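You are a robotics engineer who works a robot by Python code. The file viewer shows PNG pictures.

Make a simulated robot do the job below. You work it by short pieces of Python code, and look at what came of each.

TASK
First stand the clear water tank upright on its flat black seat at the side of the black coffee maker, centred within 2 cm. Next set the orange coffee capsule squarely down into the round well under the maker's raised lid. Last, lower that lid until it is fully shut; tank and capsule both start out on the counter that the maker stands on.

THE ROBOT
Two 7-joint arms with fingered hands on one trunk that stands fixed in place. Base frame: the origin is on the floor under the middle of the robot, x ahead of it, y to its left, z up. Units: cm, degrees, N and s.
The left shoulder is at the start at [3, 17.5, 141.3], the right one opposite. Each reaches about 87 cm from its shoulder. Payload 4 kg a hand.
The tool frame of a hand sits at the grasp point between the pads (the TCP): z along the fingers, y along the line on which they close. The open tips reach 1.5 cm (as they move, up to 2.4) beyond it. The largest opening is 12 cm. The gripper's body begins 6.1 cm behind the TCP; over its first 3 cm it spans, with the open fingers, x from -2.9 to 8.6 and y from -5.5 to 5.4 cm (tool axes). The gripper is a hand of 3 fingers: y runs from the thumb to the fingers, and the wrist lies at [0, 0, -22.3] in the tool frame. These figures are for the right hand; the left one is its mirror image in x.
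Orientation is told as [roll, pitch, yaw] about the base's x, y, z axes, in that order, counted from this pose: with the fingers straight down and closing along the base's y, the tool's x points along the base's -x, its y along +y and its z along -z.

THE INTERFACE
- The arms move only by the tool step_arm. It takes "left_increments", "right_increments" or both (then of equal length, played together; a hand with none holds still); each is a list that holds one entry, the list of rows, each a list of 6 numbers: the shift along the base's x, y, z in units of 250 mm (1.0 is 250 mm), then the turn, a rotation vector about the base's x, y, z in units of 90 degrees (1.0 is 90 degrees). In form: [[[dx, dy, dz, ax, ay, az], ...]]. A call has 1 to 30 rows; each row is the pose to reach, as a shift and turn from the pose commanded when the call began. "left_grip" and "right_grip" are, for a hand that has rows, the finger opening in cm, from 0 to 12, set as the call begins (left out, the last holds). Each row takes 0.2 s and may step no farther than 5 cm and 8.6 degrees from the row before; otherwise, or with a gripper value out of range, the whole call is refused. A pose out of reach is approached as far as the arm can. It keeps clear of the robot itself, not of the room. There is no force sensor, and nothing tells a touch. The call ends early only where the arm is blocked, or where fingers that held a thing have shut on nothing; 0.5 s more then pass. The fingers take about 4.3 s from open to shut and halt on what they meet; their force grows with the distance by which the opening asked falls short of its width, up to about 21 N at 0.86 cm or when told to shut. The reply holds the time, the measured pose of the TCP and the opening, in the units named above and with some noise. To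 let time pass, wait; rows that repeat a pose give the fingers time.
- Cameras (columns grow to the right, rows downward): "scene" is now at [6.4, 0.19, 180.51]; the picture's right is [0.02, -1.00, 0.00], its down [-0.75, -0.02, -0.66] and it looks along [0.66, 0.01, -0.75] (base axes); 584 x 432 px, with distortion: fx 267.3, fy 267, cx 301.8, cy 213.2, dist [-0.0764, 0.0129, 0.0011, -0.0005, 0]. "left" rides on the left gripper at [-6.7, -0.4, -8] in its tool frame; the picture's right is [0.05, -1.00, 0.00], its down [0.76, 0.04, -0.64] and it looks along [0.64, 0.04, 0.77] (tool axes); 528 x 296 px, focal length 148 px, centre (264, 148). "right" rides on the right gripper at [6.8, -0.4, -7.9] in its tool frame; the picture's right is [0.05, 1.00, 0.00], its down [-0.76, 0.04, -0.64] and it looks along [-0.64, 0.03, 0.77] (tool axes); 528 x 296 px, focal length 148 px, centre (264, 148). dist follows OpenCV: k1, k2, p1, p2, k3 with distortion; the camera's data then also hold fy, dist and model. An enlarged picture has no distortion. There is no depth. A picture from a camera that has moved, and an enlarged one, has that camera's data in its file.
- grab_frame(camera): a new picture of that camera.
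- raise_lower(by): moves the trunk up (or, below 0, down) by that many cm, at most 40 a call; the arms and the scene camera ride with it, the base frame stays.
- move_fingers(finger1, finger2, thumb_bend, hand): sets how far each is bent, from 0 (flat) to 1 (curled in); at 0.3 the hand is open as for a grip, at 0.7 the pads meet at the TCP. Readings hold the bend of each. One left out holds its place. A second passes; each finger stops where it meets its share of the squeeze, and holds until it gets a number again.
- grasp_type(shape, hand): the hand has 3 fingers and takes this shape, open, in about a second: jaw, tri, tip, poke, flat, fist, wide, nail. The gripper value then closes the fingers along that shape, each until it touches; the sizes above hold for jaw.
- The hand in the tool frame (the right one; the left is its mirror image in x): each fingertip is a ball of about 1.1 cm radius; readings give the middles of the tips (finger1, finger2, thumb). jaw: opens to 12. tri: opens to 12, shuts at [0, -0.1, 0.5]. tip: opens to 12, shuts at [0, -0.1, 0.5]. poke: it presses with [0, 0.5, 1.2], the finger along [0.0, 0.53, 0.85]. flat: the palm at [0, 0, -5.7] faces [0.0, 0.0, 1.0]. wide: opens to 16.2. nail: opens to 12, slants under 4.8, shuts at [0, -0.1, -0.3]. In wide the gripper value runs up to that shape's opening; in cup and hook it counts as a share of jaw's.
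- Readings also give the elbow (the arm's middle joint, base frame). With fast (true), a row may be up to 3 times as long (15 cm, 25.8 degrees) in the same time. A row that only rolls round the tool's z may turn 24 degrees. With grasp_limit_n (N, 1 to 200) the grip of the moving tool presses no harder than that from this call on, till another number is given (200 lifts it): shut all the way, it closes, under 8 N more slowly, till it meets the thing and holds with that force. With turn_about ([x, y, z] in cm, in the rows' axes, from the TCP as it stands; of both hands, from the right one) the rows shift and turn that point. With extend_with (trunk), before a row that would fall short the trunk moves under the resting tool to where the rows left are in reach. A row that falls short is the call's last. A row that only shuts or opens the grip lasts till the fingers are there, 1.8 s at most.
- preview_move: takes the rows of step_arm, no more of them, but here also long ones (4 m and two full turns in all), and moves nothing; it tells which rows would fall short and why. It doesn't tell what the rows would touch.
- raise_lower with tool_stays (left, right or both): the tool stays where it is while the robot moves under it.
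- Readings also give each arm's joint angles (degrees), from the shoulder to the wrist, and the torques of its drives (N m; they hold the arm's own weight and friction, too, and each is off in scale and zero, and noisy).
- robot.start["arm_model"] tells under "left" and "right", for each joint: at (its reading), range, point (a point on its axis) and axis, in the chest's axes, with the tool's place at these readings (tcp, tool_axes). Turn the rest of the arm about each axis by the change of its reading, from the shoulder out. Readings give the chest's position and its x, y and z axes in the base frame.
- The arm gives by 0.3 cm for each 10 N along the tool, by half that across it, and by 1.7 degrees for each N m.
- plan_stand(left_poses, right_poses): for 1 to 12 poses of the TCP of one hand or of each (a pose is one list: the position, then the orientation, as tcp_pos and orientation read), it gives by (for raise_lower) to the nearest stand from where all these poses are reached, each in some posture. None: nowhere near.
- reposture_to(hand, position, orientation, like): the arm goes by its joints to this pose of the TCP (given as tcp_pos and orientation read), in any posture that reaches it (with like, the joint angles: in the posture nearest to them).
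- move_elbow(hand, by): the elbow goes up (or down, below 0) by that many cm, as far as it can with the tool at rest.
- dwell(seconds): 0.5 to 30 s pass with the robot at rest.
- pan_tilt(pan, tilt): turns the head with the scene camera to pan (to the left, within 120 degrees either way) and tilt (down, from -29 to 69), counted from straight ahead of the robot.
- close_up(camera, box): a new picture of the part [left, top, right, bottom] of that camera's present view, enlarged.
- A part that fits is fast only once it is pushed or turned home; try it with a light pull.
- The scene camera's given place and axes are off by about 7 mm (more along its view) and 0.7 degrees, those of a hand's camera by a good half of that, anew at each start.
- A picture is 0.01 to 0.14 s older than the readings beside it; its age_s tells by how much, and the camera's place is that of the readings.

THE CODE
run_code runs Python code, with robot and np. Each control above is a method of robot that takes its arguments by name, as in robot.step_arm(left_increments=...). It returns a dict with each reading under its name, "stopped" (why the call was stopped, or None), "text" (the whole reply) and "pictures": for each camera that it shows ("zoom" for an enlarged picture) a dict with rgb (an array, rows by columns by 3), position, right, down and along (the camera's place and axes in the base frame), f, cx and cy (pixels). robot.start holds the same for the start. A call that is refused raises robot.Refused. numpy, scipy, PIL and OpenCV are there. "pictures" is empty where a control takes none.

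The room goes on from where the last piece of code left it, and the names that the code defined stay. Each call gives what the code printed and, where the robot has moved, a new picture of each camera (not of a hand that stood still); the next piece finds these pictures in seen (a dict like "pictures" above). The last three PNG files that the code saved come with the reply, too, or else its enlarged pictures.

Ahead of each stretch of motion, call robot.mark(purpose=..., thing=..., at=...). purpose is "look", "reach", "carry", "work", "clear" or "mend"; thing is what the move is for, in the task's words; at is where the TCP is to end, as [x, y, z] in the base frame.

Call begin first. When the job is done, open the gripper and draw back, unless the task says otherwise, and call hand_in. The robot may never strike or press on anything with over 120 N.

Request:
begin()

```text
The code runs in /workdir/runs/start0.
clock: 0.0
left_tcp_pos: [37.5, 24.43, 152.55]
left_orientation: [-0.1, 0.0, 0.0]
left_width: 11.99
left_shape: jaw
left_bend: [0.3, 0.3, 0.3]
left_fingertips: [[-1.51, 7.0, 0.48], [1.45, 7.05, 0.44], [-0.01, -7.24, 0.28]]
left_joint angles: [-2.3, 0.5, 6.0, 95.0, -19.9, 87.7, 99.6]
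left_joint torques: [-1.49, -5.05, 1.93, -3.65, -0.01, -0.01, -0.02]
left_elbow: [6.82, 28.4, 172.9]
right_tcp_pos: [42.81, -12.91, 152.45]
right_orientation: [-0.1, 0.0, 0.0]
right_width: 11.99
right_shape: jaw
right_bend: [0.3, 0.3, 0.3]
right_fingertips: [[1.6, 6.96, 0.54], [-1.51, 6.99, 0.5], [-0.01, -7.21, 0.34]]
right_joint angles: [-12.7, 14.9, 11.4, 84.7, -21.2, 89.2, -64.2]
right_joint torques: [-2.72, -9.09, 2.99, -5.67, 0.14, 0.03, -0.03]
right_elbow: [14.6, -25.01, 171.74]
trunk travel left (down, up): [-47.4, 6.6]
chest position: [0.03, 0.09, 141.23]
chest axes: [[1.0, -0.0002, -0.0003], [0.0002, 1.0, 0.0], [0.0003, 0.0, 1.0]]
head pan, tilt: [1.3, 48.8]
at 0 s; pictures: scene, right, left
```

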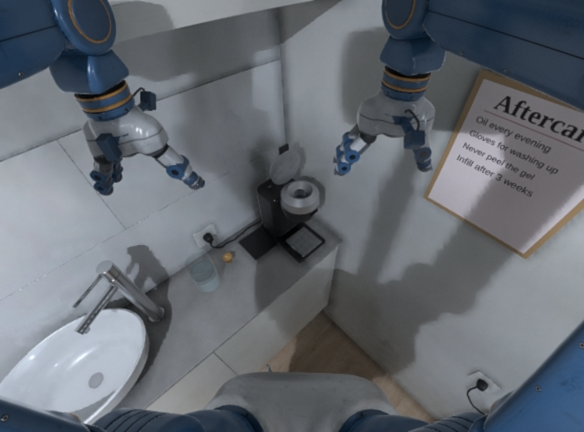

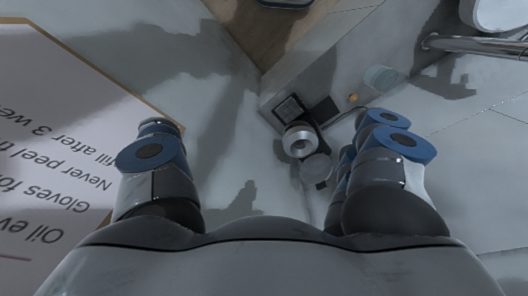

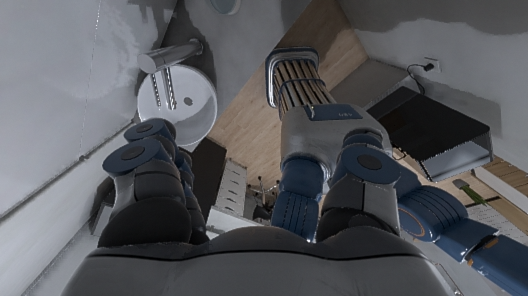

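```python
import json
print({k:v for k,v in robot.start.items() if k not in('pictures','text')})
for k,p in robot.start['pictures'].items():
    print(k,{a:b for a,b in p.items() if a!='rgb'})
z1=robot.close_up(camera='scene',box=[225,135,345,275])
z2=robot.close_up(camera='scene',box=[170,215,280,305])
z3=robot.close_up(camera='right',box=[260,50,420,200])
for z in (z1,z2,z3):
    p=z['pictures']['zoom'];print({a:b for a,b in p.items() if a!='rgb'},p['rgb'].shape)
```

```text
{'stopped': None, 'clock': 0.0, 'left_tcp_pos': [37.5, 24.43, 152.55], 'left_orientation': [-0.1, 0.0, 0.0], 'left_width': 11.99, 'left_shape': 'jaw', 'left_bend': [0.3, 0.3, 0.3], 'left_fingertips': [[-1.51, 7.0, 0.48], [1.45, 7.05, 0.44], [-0.01, -7.24, 0.28]], 'left_joint angles': [-2.3, 0.5, 6.0, 95.0, -19.9, 87.7, 99.6], 'left_joint torques': [-1.49, -5.05, 1.93, -3.65, -0.01, -0.01, -0.02], 'left_elbow': [6.82, 28.4, 172.9], 'right_tcp_pos': [42.81, -12.91, 152.45], 'right_orientation': [-0.1, 0.0, 0.0], 'right_width': 11.99, 'right_shape': 'jaw', 'right_bend': [0.3, 0.3, 0.3], 'right_fingertips': [[1.6, 6.96, 0.54], [-1.51, 6.99, 0.5], [-0.01, -7.21, 0.34]], 'right_joint angles': [-12.7, 14.9, 11.4, 84.7, -21.2, 89.2, -64.2], 'right_joint torques': [-2.72, -9.09, 2.99, -5.67, 0.14, 0.03, -0.03], 'right_elbow': [14.6, -25.01, 171.74], 'trunk travel left (down, up)': [-47.4, 6.6], 'chest position': [0.03, 0.09, 141.23], 'chest axes': [[1.0, -0.0002, -0.0003], [0.0002, 1.0, 0.0], [0.0003, 0.0, 1.0]], 'head pan, tilt': [1.3, 48.8], 'arm_model': {'left': {'at': [-2.25, 0.48, 6.02, 94.99, -19.91, 87.68, 99.63], 'range': [[-129.0, 129.0], [-84.0, 118.0], [-147.0, 147.0], [2.0, 147.0], [-164.0, 164.0], [-115.0, 115.0], [-172.0, 172.0]], 'point': [[2.96, 12.01, -15.01], [2.96, 17.5, 0.02], [3.04, 20.92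, 9.4], [6.79, 28.4, 31.44], [16.81, 27.94, 34.43], [37.39, 24.45, 33.59], [37.39, 24.45, 26.59]], 'axis': [[-0.0003, 0.3429, 0.9394], [0.0394, 0.9387, -0.3426], [-0.0081, -0.3426, -0.9395], [0.144, 0.9293, -0.3401], [-0.9851, 0.1673, 0.0401], [0.1674, 0.9859, 0.0002], [-0.0004, -0.0001, 1.0]], 'slides': [False, False, False, False, False, False, False], 'tcp': [37.4, 24.45, 11.33], 'tool_axes': [[-1.0, 0.0001, -0.0004], [0.0001, 1.0, 0.0001], [0.0004, 0.0001, -1.0]]}, 'right': {'at': [-12.68, 14.93, 11.37, 84.66, -21.16, 89.23, -64.2], 'range': [[-129.0, 129.0], [-84.0, 118.0], [-147.0, 147.0], [2.0, 147.0], [-164.0, 164.0], [-115.0, 115.0], [-172.0, 172.0]], 'point': [[2.96, -12.02, -15.01], [2.96, -17.5, 0.02], [5.47, -20.28, 9.28], [14.49, -25.1, 30.52], [23.94, -21.98, 33.74], [42.76, -12.9, 33.47], [42.76, -12.9, 26.47]], 'axis': [[0.0003, 0.3429, -0.9394], [-0.2196, 0.9165, 0.3345], [0.2511, -0.2782, 0.9271], [-0.401, 0.8418, 0.3613], [0.9005, 0.4346, -0.0131], [-0.4347, 0.9006, 0.0003], [0.0001, 0.0004, -1.0]], 'slides': [False, False, False, False, False, False, False], 'tcp': [42.76, -12.89, 11.21], 'tool_axes': [[-1.0, 0.0006, -0.0001], [0.0006, 1.0, 0.0004], [0.0001, 0.0004, -1.0]]}}}
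scene {'position': array([  6.4 ,   0.19, 180.51]), 'right': array([ 0.0229, -0.9997,  0.    ]), 'down': array([-0.7526, -0.0172, -0.6582]), 'along': array([ 0.658 ,  0.015 , -0.7528]), 'f': 267.3, 'cx': 301.8, 'cy': 213.2, 'fy': 267.0, 'dist': array([-0.0764,  0.0129,  0.0011, -0.0005,  0.    ]), 'model': 'radial', 'age_s': 0.118}
right {'position': array([ 36.05, -13.16, 160.25]), 'right': array([-5.370e-02,  9.986e-01,  2.000e-04]), 'down': array([0.7654, 0.041 , 0.6422]), 'along': array([ 0.6413,  0.0347, -0.7665]), 'f': 148.0, 'cx': 264.0, 'cy': 148.0, 'age_s': 0.133}
left {'position': array([ 44.27,  24.02, 160.7 ]), 'right': array([-5.560e-02, -9.984e-01, -1.000e-04]), 'down': array([-0.7642,  0.0425,  0.6436]), 'along': array([-0.6426,  0.036 , -0.7653]), 'f': 148.0, 'cx': 264.0, 'cy': 148.0, 'age_s': 0.132}
{'position': array([  6.4 ,   0.19, 180.51]), 'right': array([ 0.0229, -0.9997,  0.    ]), 'down': array([-0.7526, -0.0172, -0.6582]), 'along': array([ 0.658 ,  0.015 , -0.7528]), 'f': 822.9, 'cx': 344.4, 'cy': 244.3, 'age_s': 0.118} (436, 584, 3)
{'position': array([  6.4 ,   0.19, 180.51]), 'right': array([ 0.0229, -0.9997,  0.    ]), 'down': array([-0.7526, -0.0172, -0.6582]), 'along': array([ 0.658 ,  0.015 , -0.7528]), 'f': 1262.2, 'cx': 662.7, 'cy': -8.4, 'age_s': 0.118} (436, 584, 3)
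{'position': array([ 36.05, -13.16, 160.25]), 'right': array([-5.370e-02,  9.986e-01,  2.000e-04]), 'down': array([0.7654, 0.041 , 0.6422]), 'along': array([ 0.6413,  0.0347, -0.7665]), 'f': 292.1, 'cx': 114.0, 'cy': 193.4, 'age_s': 0.133} (296, 528, 3)
at 0 s; pictures: 002_zoom.png, 003_zoom.png, 004_zoom.png
```

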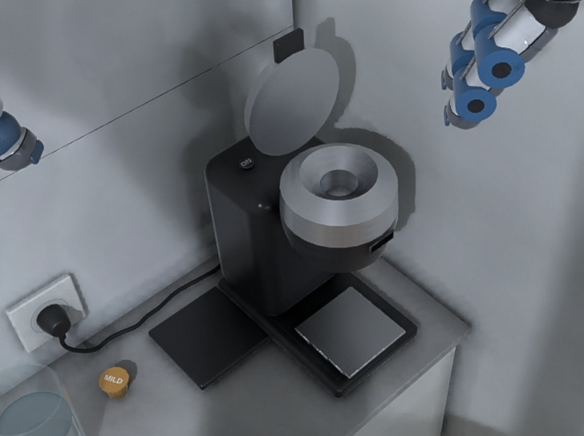

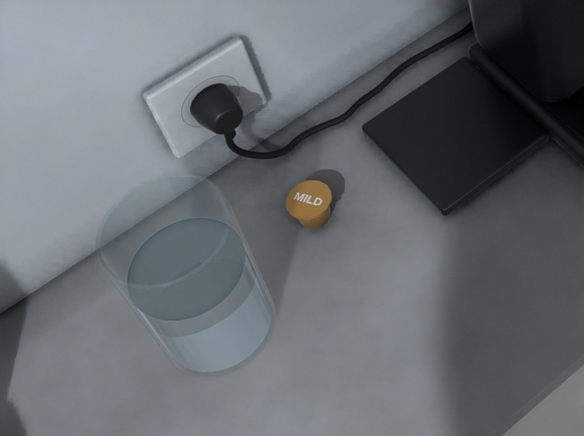

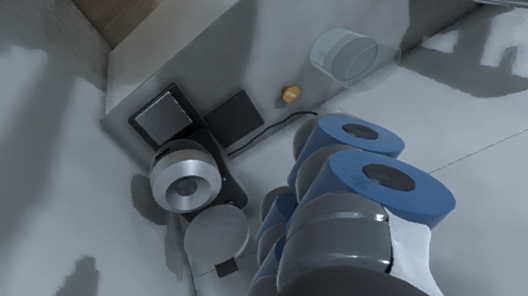

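```python
import cv2
from PIL import Image, ImageDraw
from scipy.spatial.transform import Rotation as Rot
def zoom(cam,box):
    return robot.close_up(camera=cam,box=box)['pictures']['zoom']
def ray(p,u,v):
    if 'dist' in p:
        K=np.array([[p['f'],0,p['cx']],[0,p['fy'],p['cy']],[0,0,1]])
        x,y=cv2.undistortPoints(np.array([[[u,v]]],float),K,np.array(p['dist']))[0,0]
    else:
        x=(u-p['cx'])/p['f'];y=(v-p['cy'])/p['f']
    d=np.array(p['along'])+x*np.array(p['right'])+y*np.array(p['down'])
    return np.array(p['position'],float),d/np.linalg.norm(d)
def onz(p,u,v,z):
    o,d=ray(p,u,v);return o+d*(z-o[2])/d[2]
def tri(*obs):
    A=np.zeros((3,3));b=np.zeros(3);rs=[ray(*o) for o in obs]
    for o,d in rs:
        M=np.eye(3)-np.outer(d,d);A+=M;b+=M@o
    X=np.linalg.solve(A,b)
    return X.round(2),[round(float(np.linalg.norm(np.cross(X-o,d))),2) for o,d in rs]
def proj(p,X):
    X=np.atleast_2d(X)-np.array(p['position'])
    c=np.stack([X@np.array(p['right']),X@np.array(p['down']),X@np.array(p['along'])],1)
    if 'dist' in p:
        K=np.array([[p['f'],0,p['cx']],[0,p['fy'],p['cy']],[0,0,1]])
        return cv2.projectPoints(c,np.zeros(3),np.zeros(3),K,np.array(p['dist']))[0][:,0]
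    return np.stack([p['cx']+p['f']*c[:,0]/c[:,2],p['cy']+p['f']*c[:,1]/c[:,2]],1)
def show(p,name,s=2,pts=None,lines=None,gamma=0.7,grid=True):
    a=((p['rgb']/255.)**gamma*255).astype(np.uint8)
    im=Image.fromarray(a).resize((a.shape[1]*s,a.shape[0]*s),Image.BICUBIC);d=ImageDraw.Draw(im)
    if grid:
        for u in range(0,a.shape[1],50):
            d.line([((u+.5)*s,0),((u+.5)*s,8)],fill='yellow');d.text(((u+.5)*s+2,8),str(u),fill='yellow')
        for v in range(0,a.shape[0],50):
            d.line([(0,(v+.5)*s),(8,(v+.5)*s)],fill='yellow');d.text((10,(v+.5)*s-5),str(v),fill='yellow')
    if pts is not None:
        for u,v in proj(p,np.array(pts)):
            u=(u+.5)*s;v=(v+.5)*s;d.ellipse([u-2,v-2,u+2,v+2],outline='red')
    for L in (lines or []):
        q=(proj(p,np.array(L))+.5)*s;d.line([tuple(x) for x in q],fill='lime')
    im.save(name)
sA=zoom('scene',[230,200,330,275]);sB=zoom('scene',[250,138,350,213]);rA=zoom('right',[255,85,355,141]);
show(sA,'a.png');show(sB,'b.png');show(rA,'c.png')
```

```text
at 0 s; pictures: a.png, b.png, c.png
```

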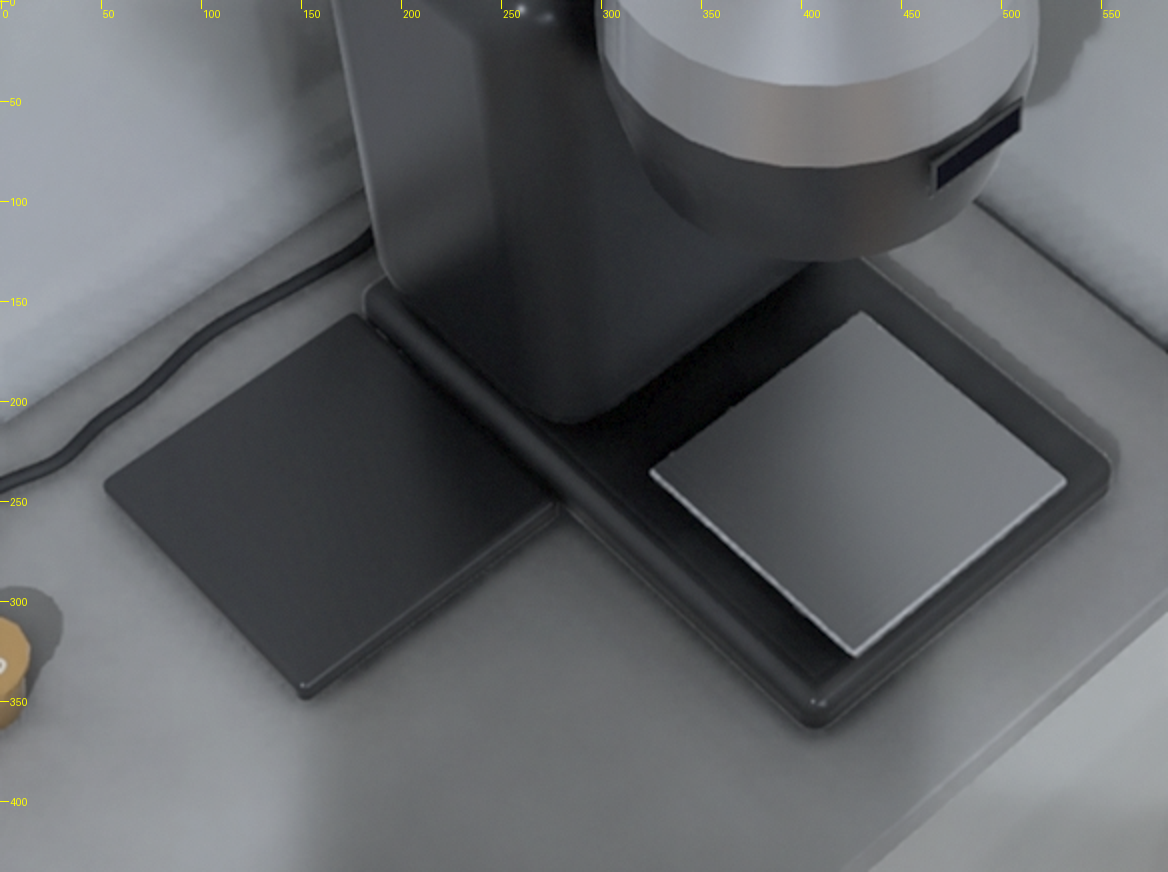

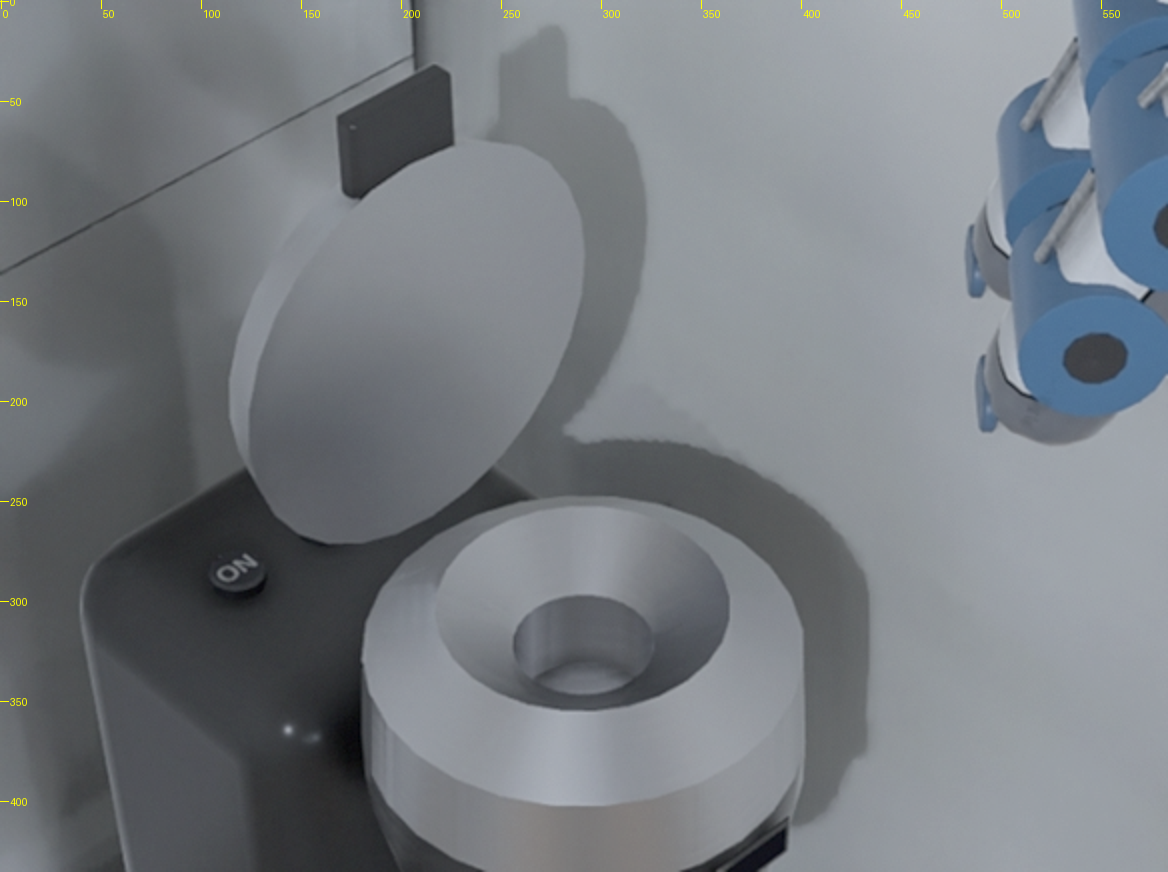

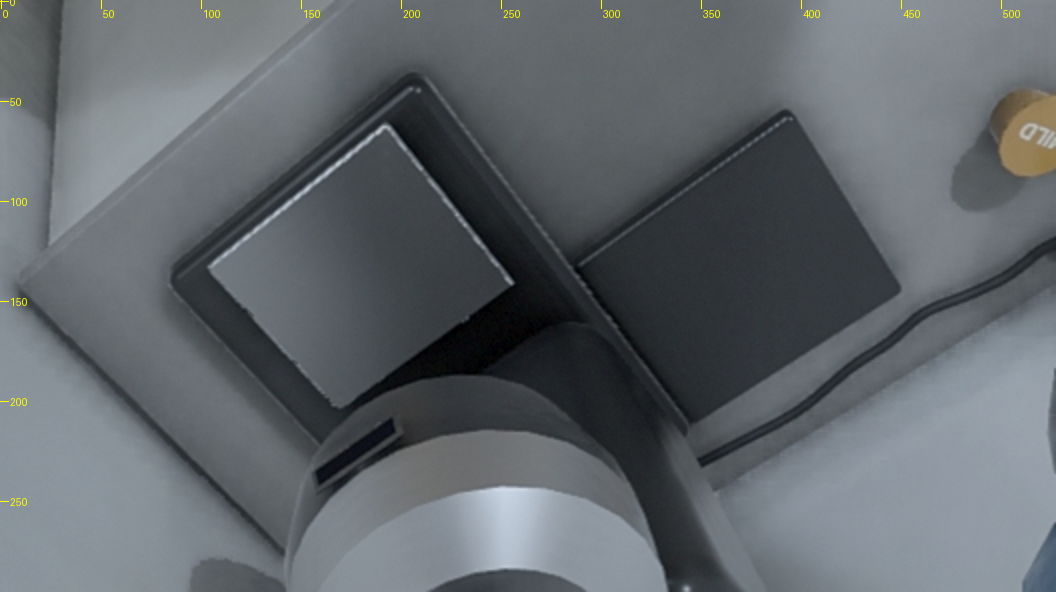

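```python
def h(p,u,v,s=2): return (p,u/s-.5+.5/s,v/s-.5+.5/s)
for n,a,b in [('seat front-left',(303,686),(791,118)),('seat back-left',(104,486),(901,289)),('seat fr',(556,505),(579,267)),('seat br',(356,313),(692,423)),
 ('tray f l',(855,655),(387,125)),('tray f r',(1065,482),(209,267)),('tray b l',(650,471),(514,283)),('tray b r',(862,312),(337,409))]:
    print(n,tri(h(sA,*a),h(rA,*b)))
rB=zoom('right',[260,125,380,193]);rC=zoom('right',[335,55,435,111]);sC=zoom('scene',[165,237,255,304])
show(rB,'a.png');show(rC,'b.png');show(sC,'c.png')
```

```text
seat front-left (array([60.45, 19.31, 91.06]), [0.06, 0.06])
seat back-left (array([68.33, 27.4 , 91.1 ]), [0.09, 0.09])
seat fr (array([67.77, 11.45, 91.45]), [0.03, 0.03])
seat br (array([76.01, 19.44, 91.42]), [0.09, 0.09])
tray f l (array([60.95,  0.88, 92.99]), [0.02, 0.02])
tray f r (array([67.84, -6.21, 93.3 ]), [0.02, 0.02])
tray b l (array([67.95,  8.05, 93.26]), [0.05, 0.05])
tray b r (array([74.98,  0.85, 93.38]), [0.05, 0.05])
at 0 s; pictures: a.png, b.png, c.png
```

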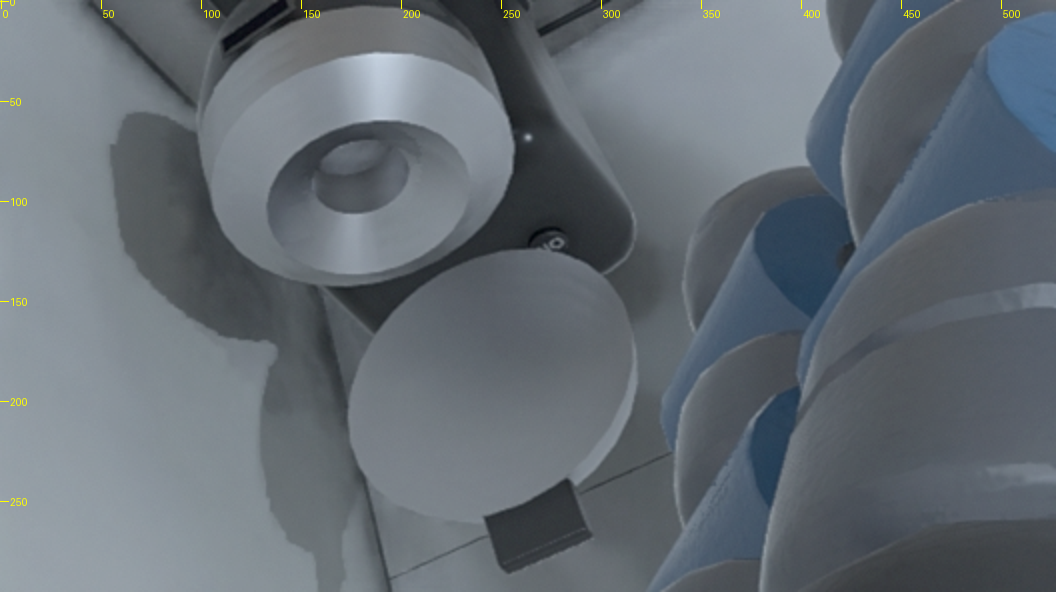

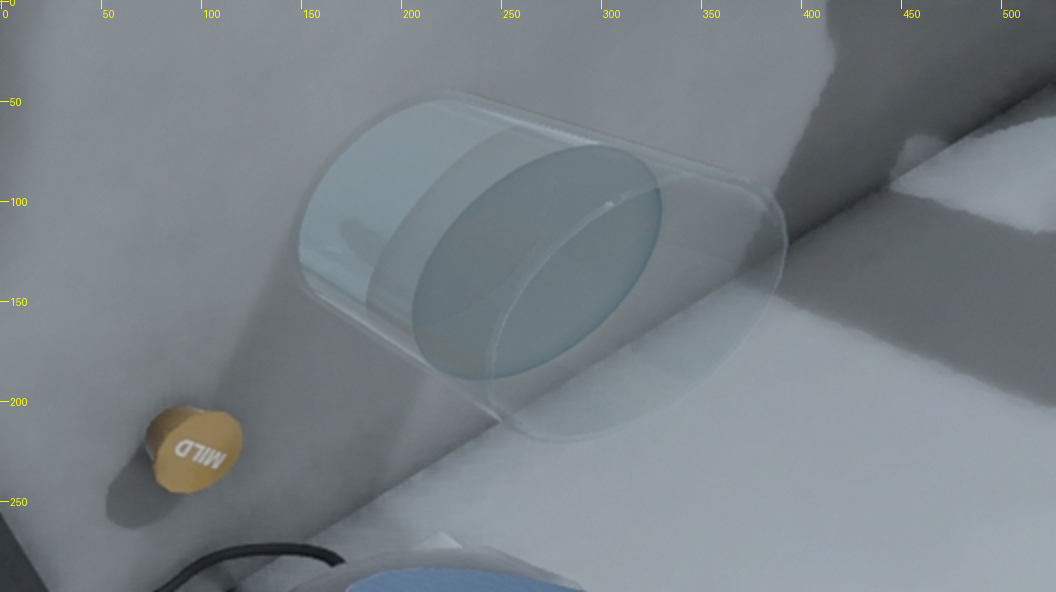

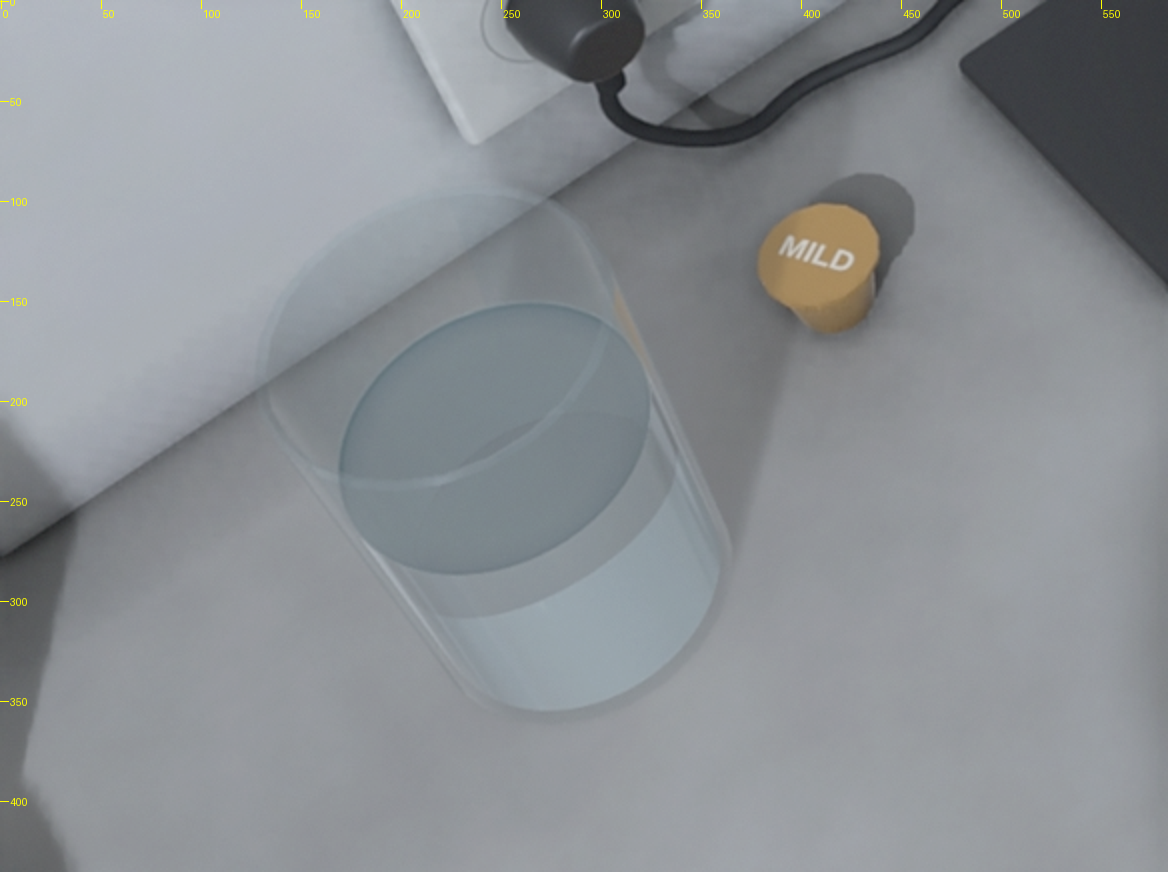

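```python
from scipy.optimize import least_squares
def fitcirc(obs,x0,n=None):
    # obs: list of (pic, [(u,v) in 2x px])
    def res(x):
        r=[]
        for p,L in obs:
            for u,v in L:
                q=onz(*h(p,u,v),x[2]); r.append(np.linalg.norm(q[:2]-x[:2])-x[3])
        return r
    s=least_squares(res,x0);return s.x.round(2),np.abs(s.fun).max().round(2)
print('water',fitcirc([(sC,[(339,470),(460,575),(650,400),(530,301),(400,353),(592,517),(365,540),(622,335)]),(rC,[(412,320),(480,380),(661,205),(595,145),(480,200),(600,318)])],[54,32,100,4]))
print('rim',fitcirc([(sC,[(258,372),(390,489),(470,185),(330,247),(540,429),(580,220),(290,450)]),(rC,[(486,370),(565,443),(790,245),(720,175),(560,245),(700,385)])],[54,32,104,4]))
print('cap',fitcirc([(sC,[(758,265),(810,307),(879,243),(828,203),(780,221),(860,288)]),(rC,[(153,463),(185,493),(243,437),(215,409),(172,424),(226,477)])],[62,30,94,2]))
print('well top',fitcirc([(sB,[(436,606),(585,710),(730,606),(585,505),(480,680),(690,680)]),(rB,[(267,212),(350,274),(470,185),(385,121)])],[66,0,120,4]))
print('well in',fitcirc([(sB,[(513,645),(585,694),(654,645),(585,595)]),(rB,[(313,182),(355,213),(409,170),(366,139)])],[66,0,120,2]))
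print('head',fitcirc([(sB,[(363,655),(585,806),(804,650),(585,495),(440,769),(740,760)]),(rB,[(211,185),(345,286),(514,150),(385,52)])],[66,0,120,6]))
for n,a,b in [('tab l top',(346,126),(587,527)),('tab r top',(449,73),(498,563)),('tab l bot',(355,198),(571,479)),('tab r bot',(454,146),(484,517)),('tab l top back',(337,117),(593,537)),('tab r top back',(436,64),(508,573)),('on',(236,569),(550,243))]:
    print(n,tri(h(sB,*a),h(rB,*b)))
S=robot.start['pictures']['scene']
for z in (90,90.5):
  print('wall line',onz(*h(sC,0,556),z),onz(*h(sC,820,25),z),onz(*h(sA,0,425),z),onz(*h(sA,360,190),z))
  print('wall line r',onz(*h(rC,1050,85),z),onz(*h(rC,300,540),z),onz(*h(rA,720,492),z))
  print('side wall',onz(*h(sA,975,200),z),onz(*h(sA,1165,350),z),onz(*h(rA,20,288),z),onz(*h(rA,280,550),z))
  print('front',onz(*h(sA,845,865),z),onz(*h(sA,1165,598),z),onz(*h(rA,20,285),z),onz(*h(rA,350,5),z))
```

```text
water (array([50.59, 35.58, 98.57,  4.11]), np.float64(0.39))
rim (array([ 50.56,  35.51, 104.12,   4.48]), np.float64(0.21))
cap (array([60.14, 29.95, 92.59,  1.89]), np.float64(0.29))
well top (array([ 69.24,   2.13, 120.04,   4.11]), np.float64(0.28))
well in (array([ 69.13,   2.1 , 118.57,   2.  ]), np.float64(0.24))
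head (array([ 69.25,   2.13, 118.5 ,   6.26]), np.float64(0.27))
tab l top (array([ 73.71,   8.47, 132.62]), [0.3, 0.3])
tab r top (array([ 76.11,   5.92, 132.62]), [0.33, 0.33])
tab l bot (array([ 73.21,   8.3 , 130.81]), [0.23, 0.23])
tab r bot (array([ 75.83,   5.84, 130.64]), [0.21, 0.21])
tab l top back (array([ 74.  ,   8.73, 132.76]), [0.24, 0.24])
tab r top back (array([ 76.29,   6.27, 132.84]), [0.27, 0.27])
on (array([ 75.32,  13.02, 115.27]), [0.27, 0.27])
wall line [51.03073439 52.91572991 90.        ] [70.68526236 32.71987855 90.        ] [71.78013268 32.05204474 90.        ] [83.2476154  20.40828071 90.        ]
wall line r [44.70444709 58.66351287 90.        ] [64.82158482 38.2055916  90.        ] [80.8688656  22.81200522 90.        ]
side wall [83.28494702 -3.34020909 90.        ] [ 76.17157963 -10.31551546  90.        ] [ 71.01046414 -14.94685368  90.        ] [85.93200919 -0.25911345 90.        ]
front [54.86134544  1.06312089 90.        ] [65.34126878 -9.80667995 90.        ] [ 70.85199515 -14.95045616  90.        ] [56.9517225  -0.98274523 90.        ]
wall line [50.78418299 52.62445972 90.5       ] [70.3301344  32.54017532 90.5       ] [71.41895639 31.8760308  90.5       ] [82.82308985 20.29658984 90.5       ]
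wall line r [44.6428496  58.15231349 90.5       ] [64.61680486 37.8400002  90.5       ] [80.54987012 22.55597671 90.5       ]
side wall [82.86021524 -3.32070733 90.5       ] [ 75.78614388 -10.25748035  90.5       ] [ 70.76163522 -14.93413586  90.5       ] [85.5769771 -0.3509347 90.5      ]
front [54.59363278  1.05829755 90.5       ] [65.01566239 -9.75145578 90.5       ] [ 70.60429412 -14.9377127   90.5       ] [56.80295579 -1.06941608 90.5       ]
at 0 s; pictures: none, as the robot has not moved
```

```python
sD=zoom('scene',[60,200,260,350]);rD=zoom('right',[348,0,528,101]);sE=zoom('scene',[60,0,340,210])
show(sD,'a.png');show(rD,'b.png');show(sE,'c.png')
```

```text
at 0 s; pictures: a.png, b.png, c.png
```

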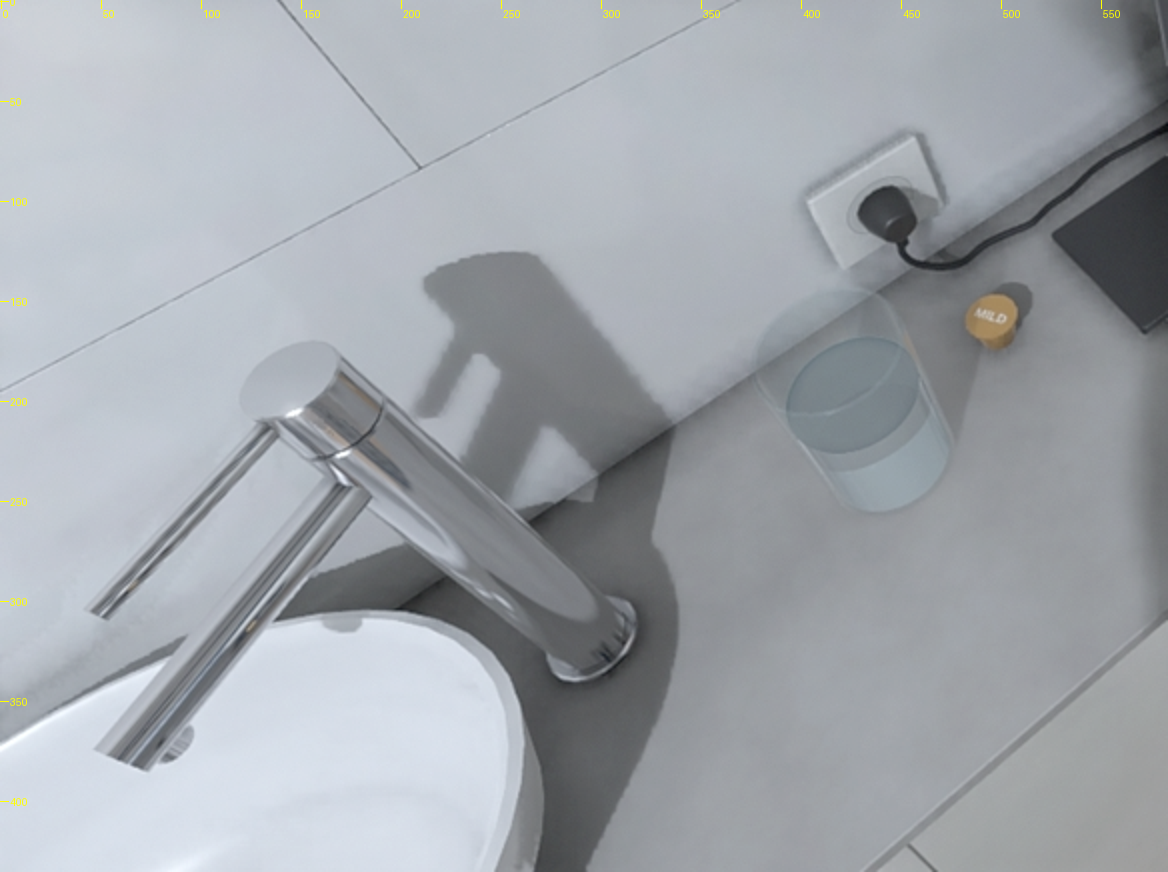

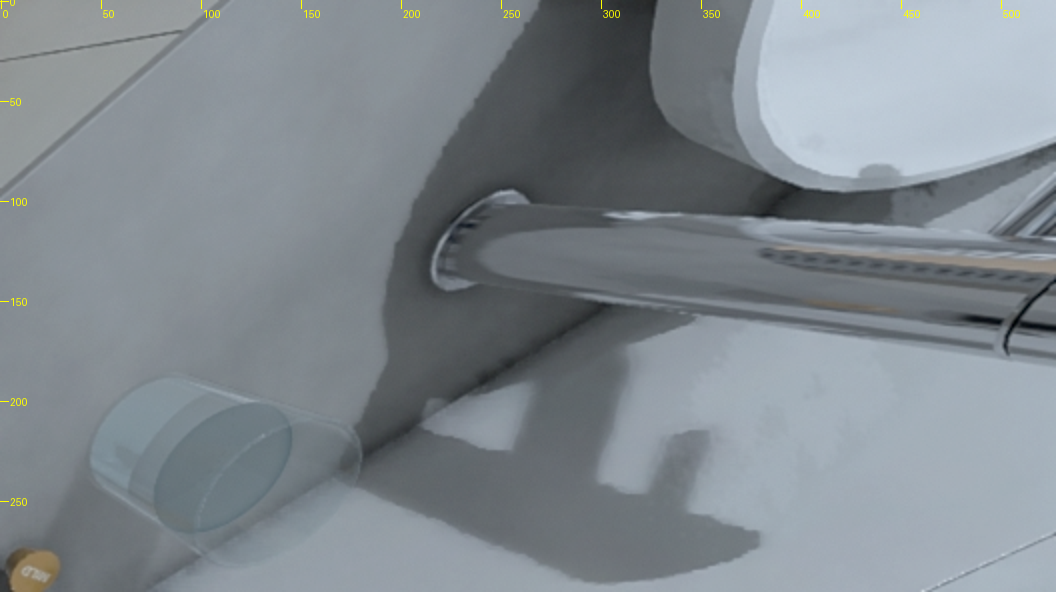

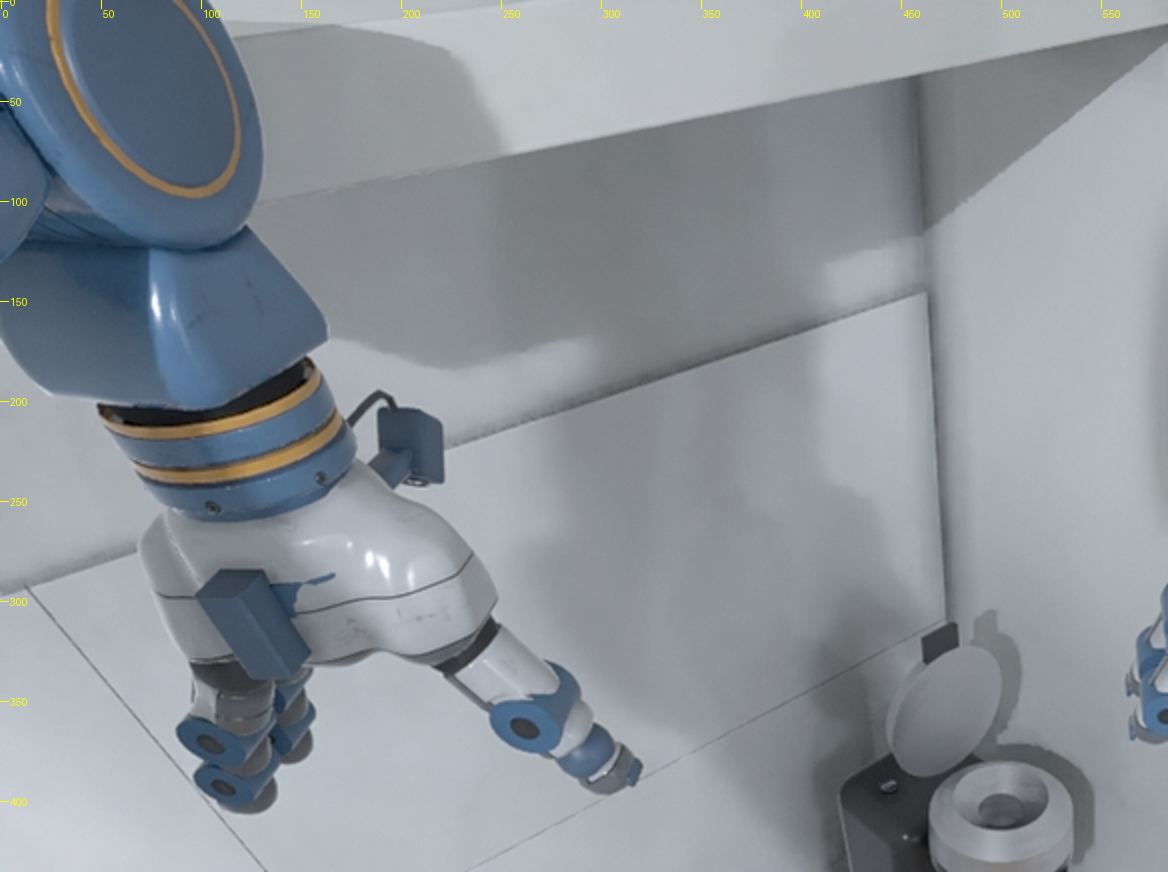

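```python
A_=np.array([1,1,0])/2**.5;B_=np.array([1,-1,0])/2**.5;Z_=np.array([0,0,1.])
def ab(X): X=np.array(X,float);return np.array([X@A_,X@B_,X[2]]).round(2)
def xy(a,b,z): return a*A_+b*B_+z*Z_
def onpl(p,u,v,n,c):
    o,d=ray(p,u,v);return o+d*(c-o@n)/(d@n)
print('shelf end',ab(onpl(*h(sE,1190,20),B_,61)),ab(onpl(S,312,1,B_,61)))
print('corner',ab(onpl(*h(sE,925,293),B_,61)),ab(onpl(*h(sE,945,620),B_,61)))
print('tap base',ab(onz(*h(sD,592,640),90.5)),ab(onz(*h(rD,482,240),90.5)))
o,d=ray(*h(sD,290,380));tb=onz(*h(sD,592,640),90.5);t=np.linalg.norm(tb[:2]-o[:2])/np.linalg.norm(d[:2]);print('tap top',o+t*d,ab(o+t*d))
for uv in [(808,200),(916,134),(943,203),(845,268)]: print('socket',ab(onpl(*h(sD,*uv),A_,72.3)))
print('cam proj',proj(sE,[44.27,24.02,160.7])*2)
AM=robot.start['arm_model']
def fk(side,q,chest):
    m=AM[side];R=np.eye(3);t=np.zeros(3);pts=[]
    for i in range(7):
        p=np.array(m['point'][i]);ax=np.array(m['axis'][i]);ax=ax/np.linalg.norm(ax)
        pts.append(R@p+t+chest)
        Ri=Rot.from_rotvec(ax*np.radians(q[i]-m['at'][i])).as_matrix()
        t=t+R@(p-Ri@p);R=R@Ri
    return R@np.array(m['tcp'])+t+chest,R@np.array(m['tool_axes']).T,np.array(pts)
R0=np.diag([-1.,1,-1])
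def ori2R(o): return Rot.from_euler('xyz',o,degrees=True).as_matrix()@R0
def R2ori(R): return Rot.from_matrix(R@R0.T).as_euler('xyz',degrees=True)
st=robot.start
# check scene camera against finger tips
for side in('left','right'):
    R=ori2R(st[side+'_orientation']);P=np.array(st[side+'_tcp_pos'])
    tips=np.array(st[side+'_fingertips'])@R.T+P
    z=zoom('scene',[70,80,230,200] if side=='left' else [310,70,470,190])
    show(z,side+'.png',pts=list(tips)+[P,st['pictures'][side]['position']])
```

```text
shelf end [ 49.53  61.   170.52] [ 60.3   61.   168.06]
corner [ 73.64  61.   151.27] [ 73.41  61.   120.64]
tap base [62.58 -9.35 90.5 ] [62.34 -9.18 90.5 ]
tap top [ 37.63812602  50.8624481  122.92948776] [ 62.58  -9.35 122.93]
socket [ 72.3   15.36 103.97]
socket [ 72.3   23.56 103.95]
socket [72.3  23.53 95.96]
socket [72.3  15.47 95.79]
cam proj [[437.17764095 489.86238429]]
at 0 s; pictures: left.png, right.png
```

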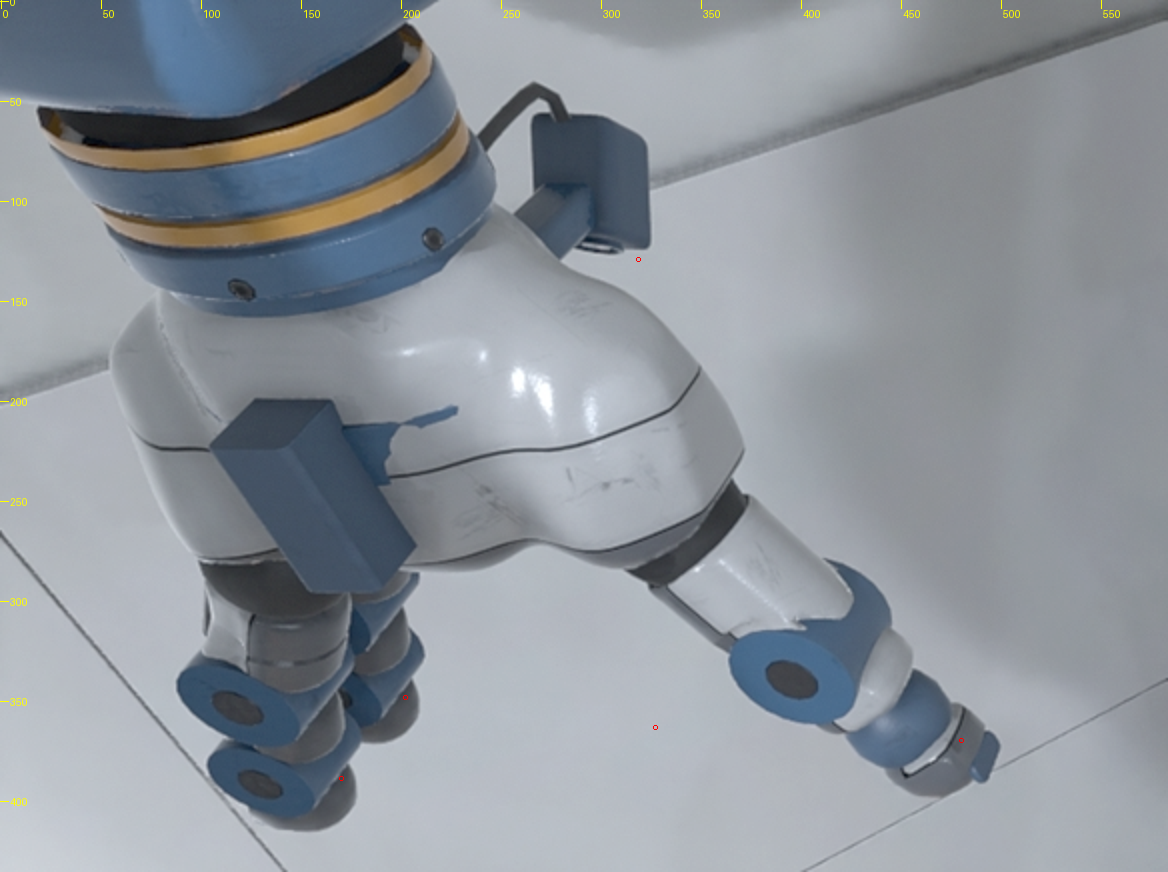

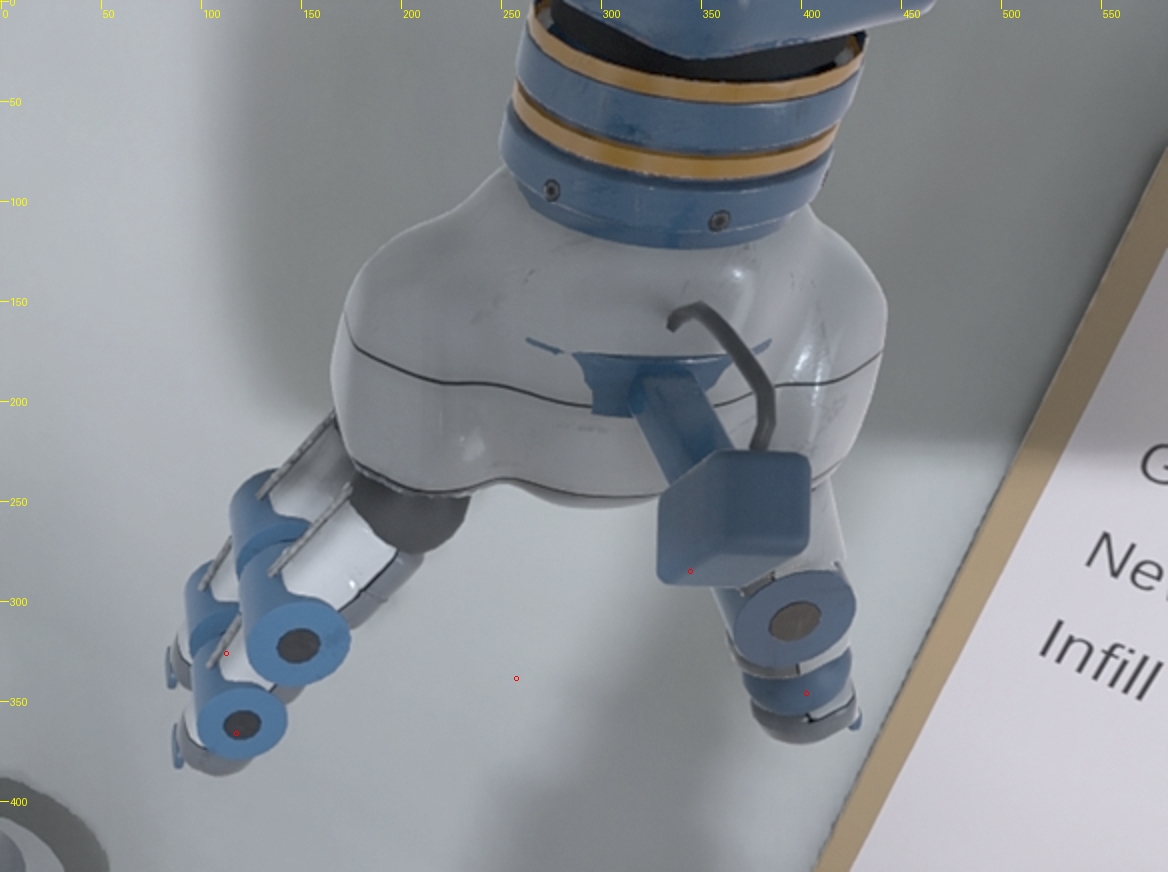

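```python
show(st['pictures']['left'],'a.png',s=3);show(st['pictures']['right'],'b.png',s=3)
zr=z
R=ori2R(st['right_orientation']);P=np.array(st['right_tcp_pos'])
for n,uv,x in [('pip',(298,646),2.8),('dip',(242,725),2.8),('thumb',(795,621),1.3),('base',(410,500),1.5)]:
    print(n,(onpl(*h(zr,*uv),R[:,0],P@R[:,0]+x)-P)@R)
pr=st['pictures']['right']
for n,uv,x in [('pip',(402,140),2.8),('dip',(389,117),2.8),('thumb',(149,151),1.3)]:
    print(n,(onpl(pr,*uv,R[:,0],P@R[:,0]+x)-P)@R)
```

```text
pip [ 2.8         6.07791082 -2.97738764]
dip [ 2.8         7.06549721 -0.69633206]
thumb [ 1.3        -5.52493271 -2.73561111]
base [ 1.5         3.93289641 -5.9158026 ]
pip [ 2.8         6.68626721 -2.04276161]
dip [2.8        7.65498028 0.37567873]
thumb [ 1.3        -6.04056697 -1.898809  ]
at 0 s; pictures: a.png, b.png
```

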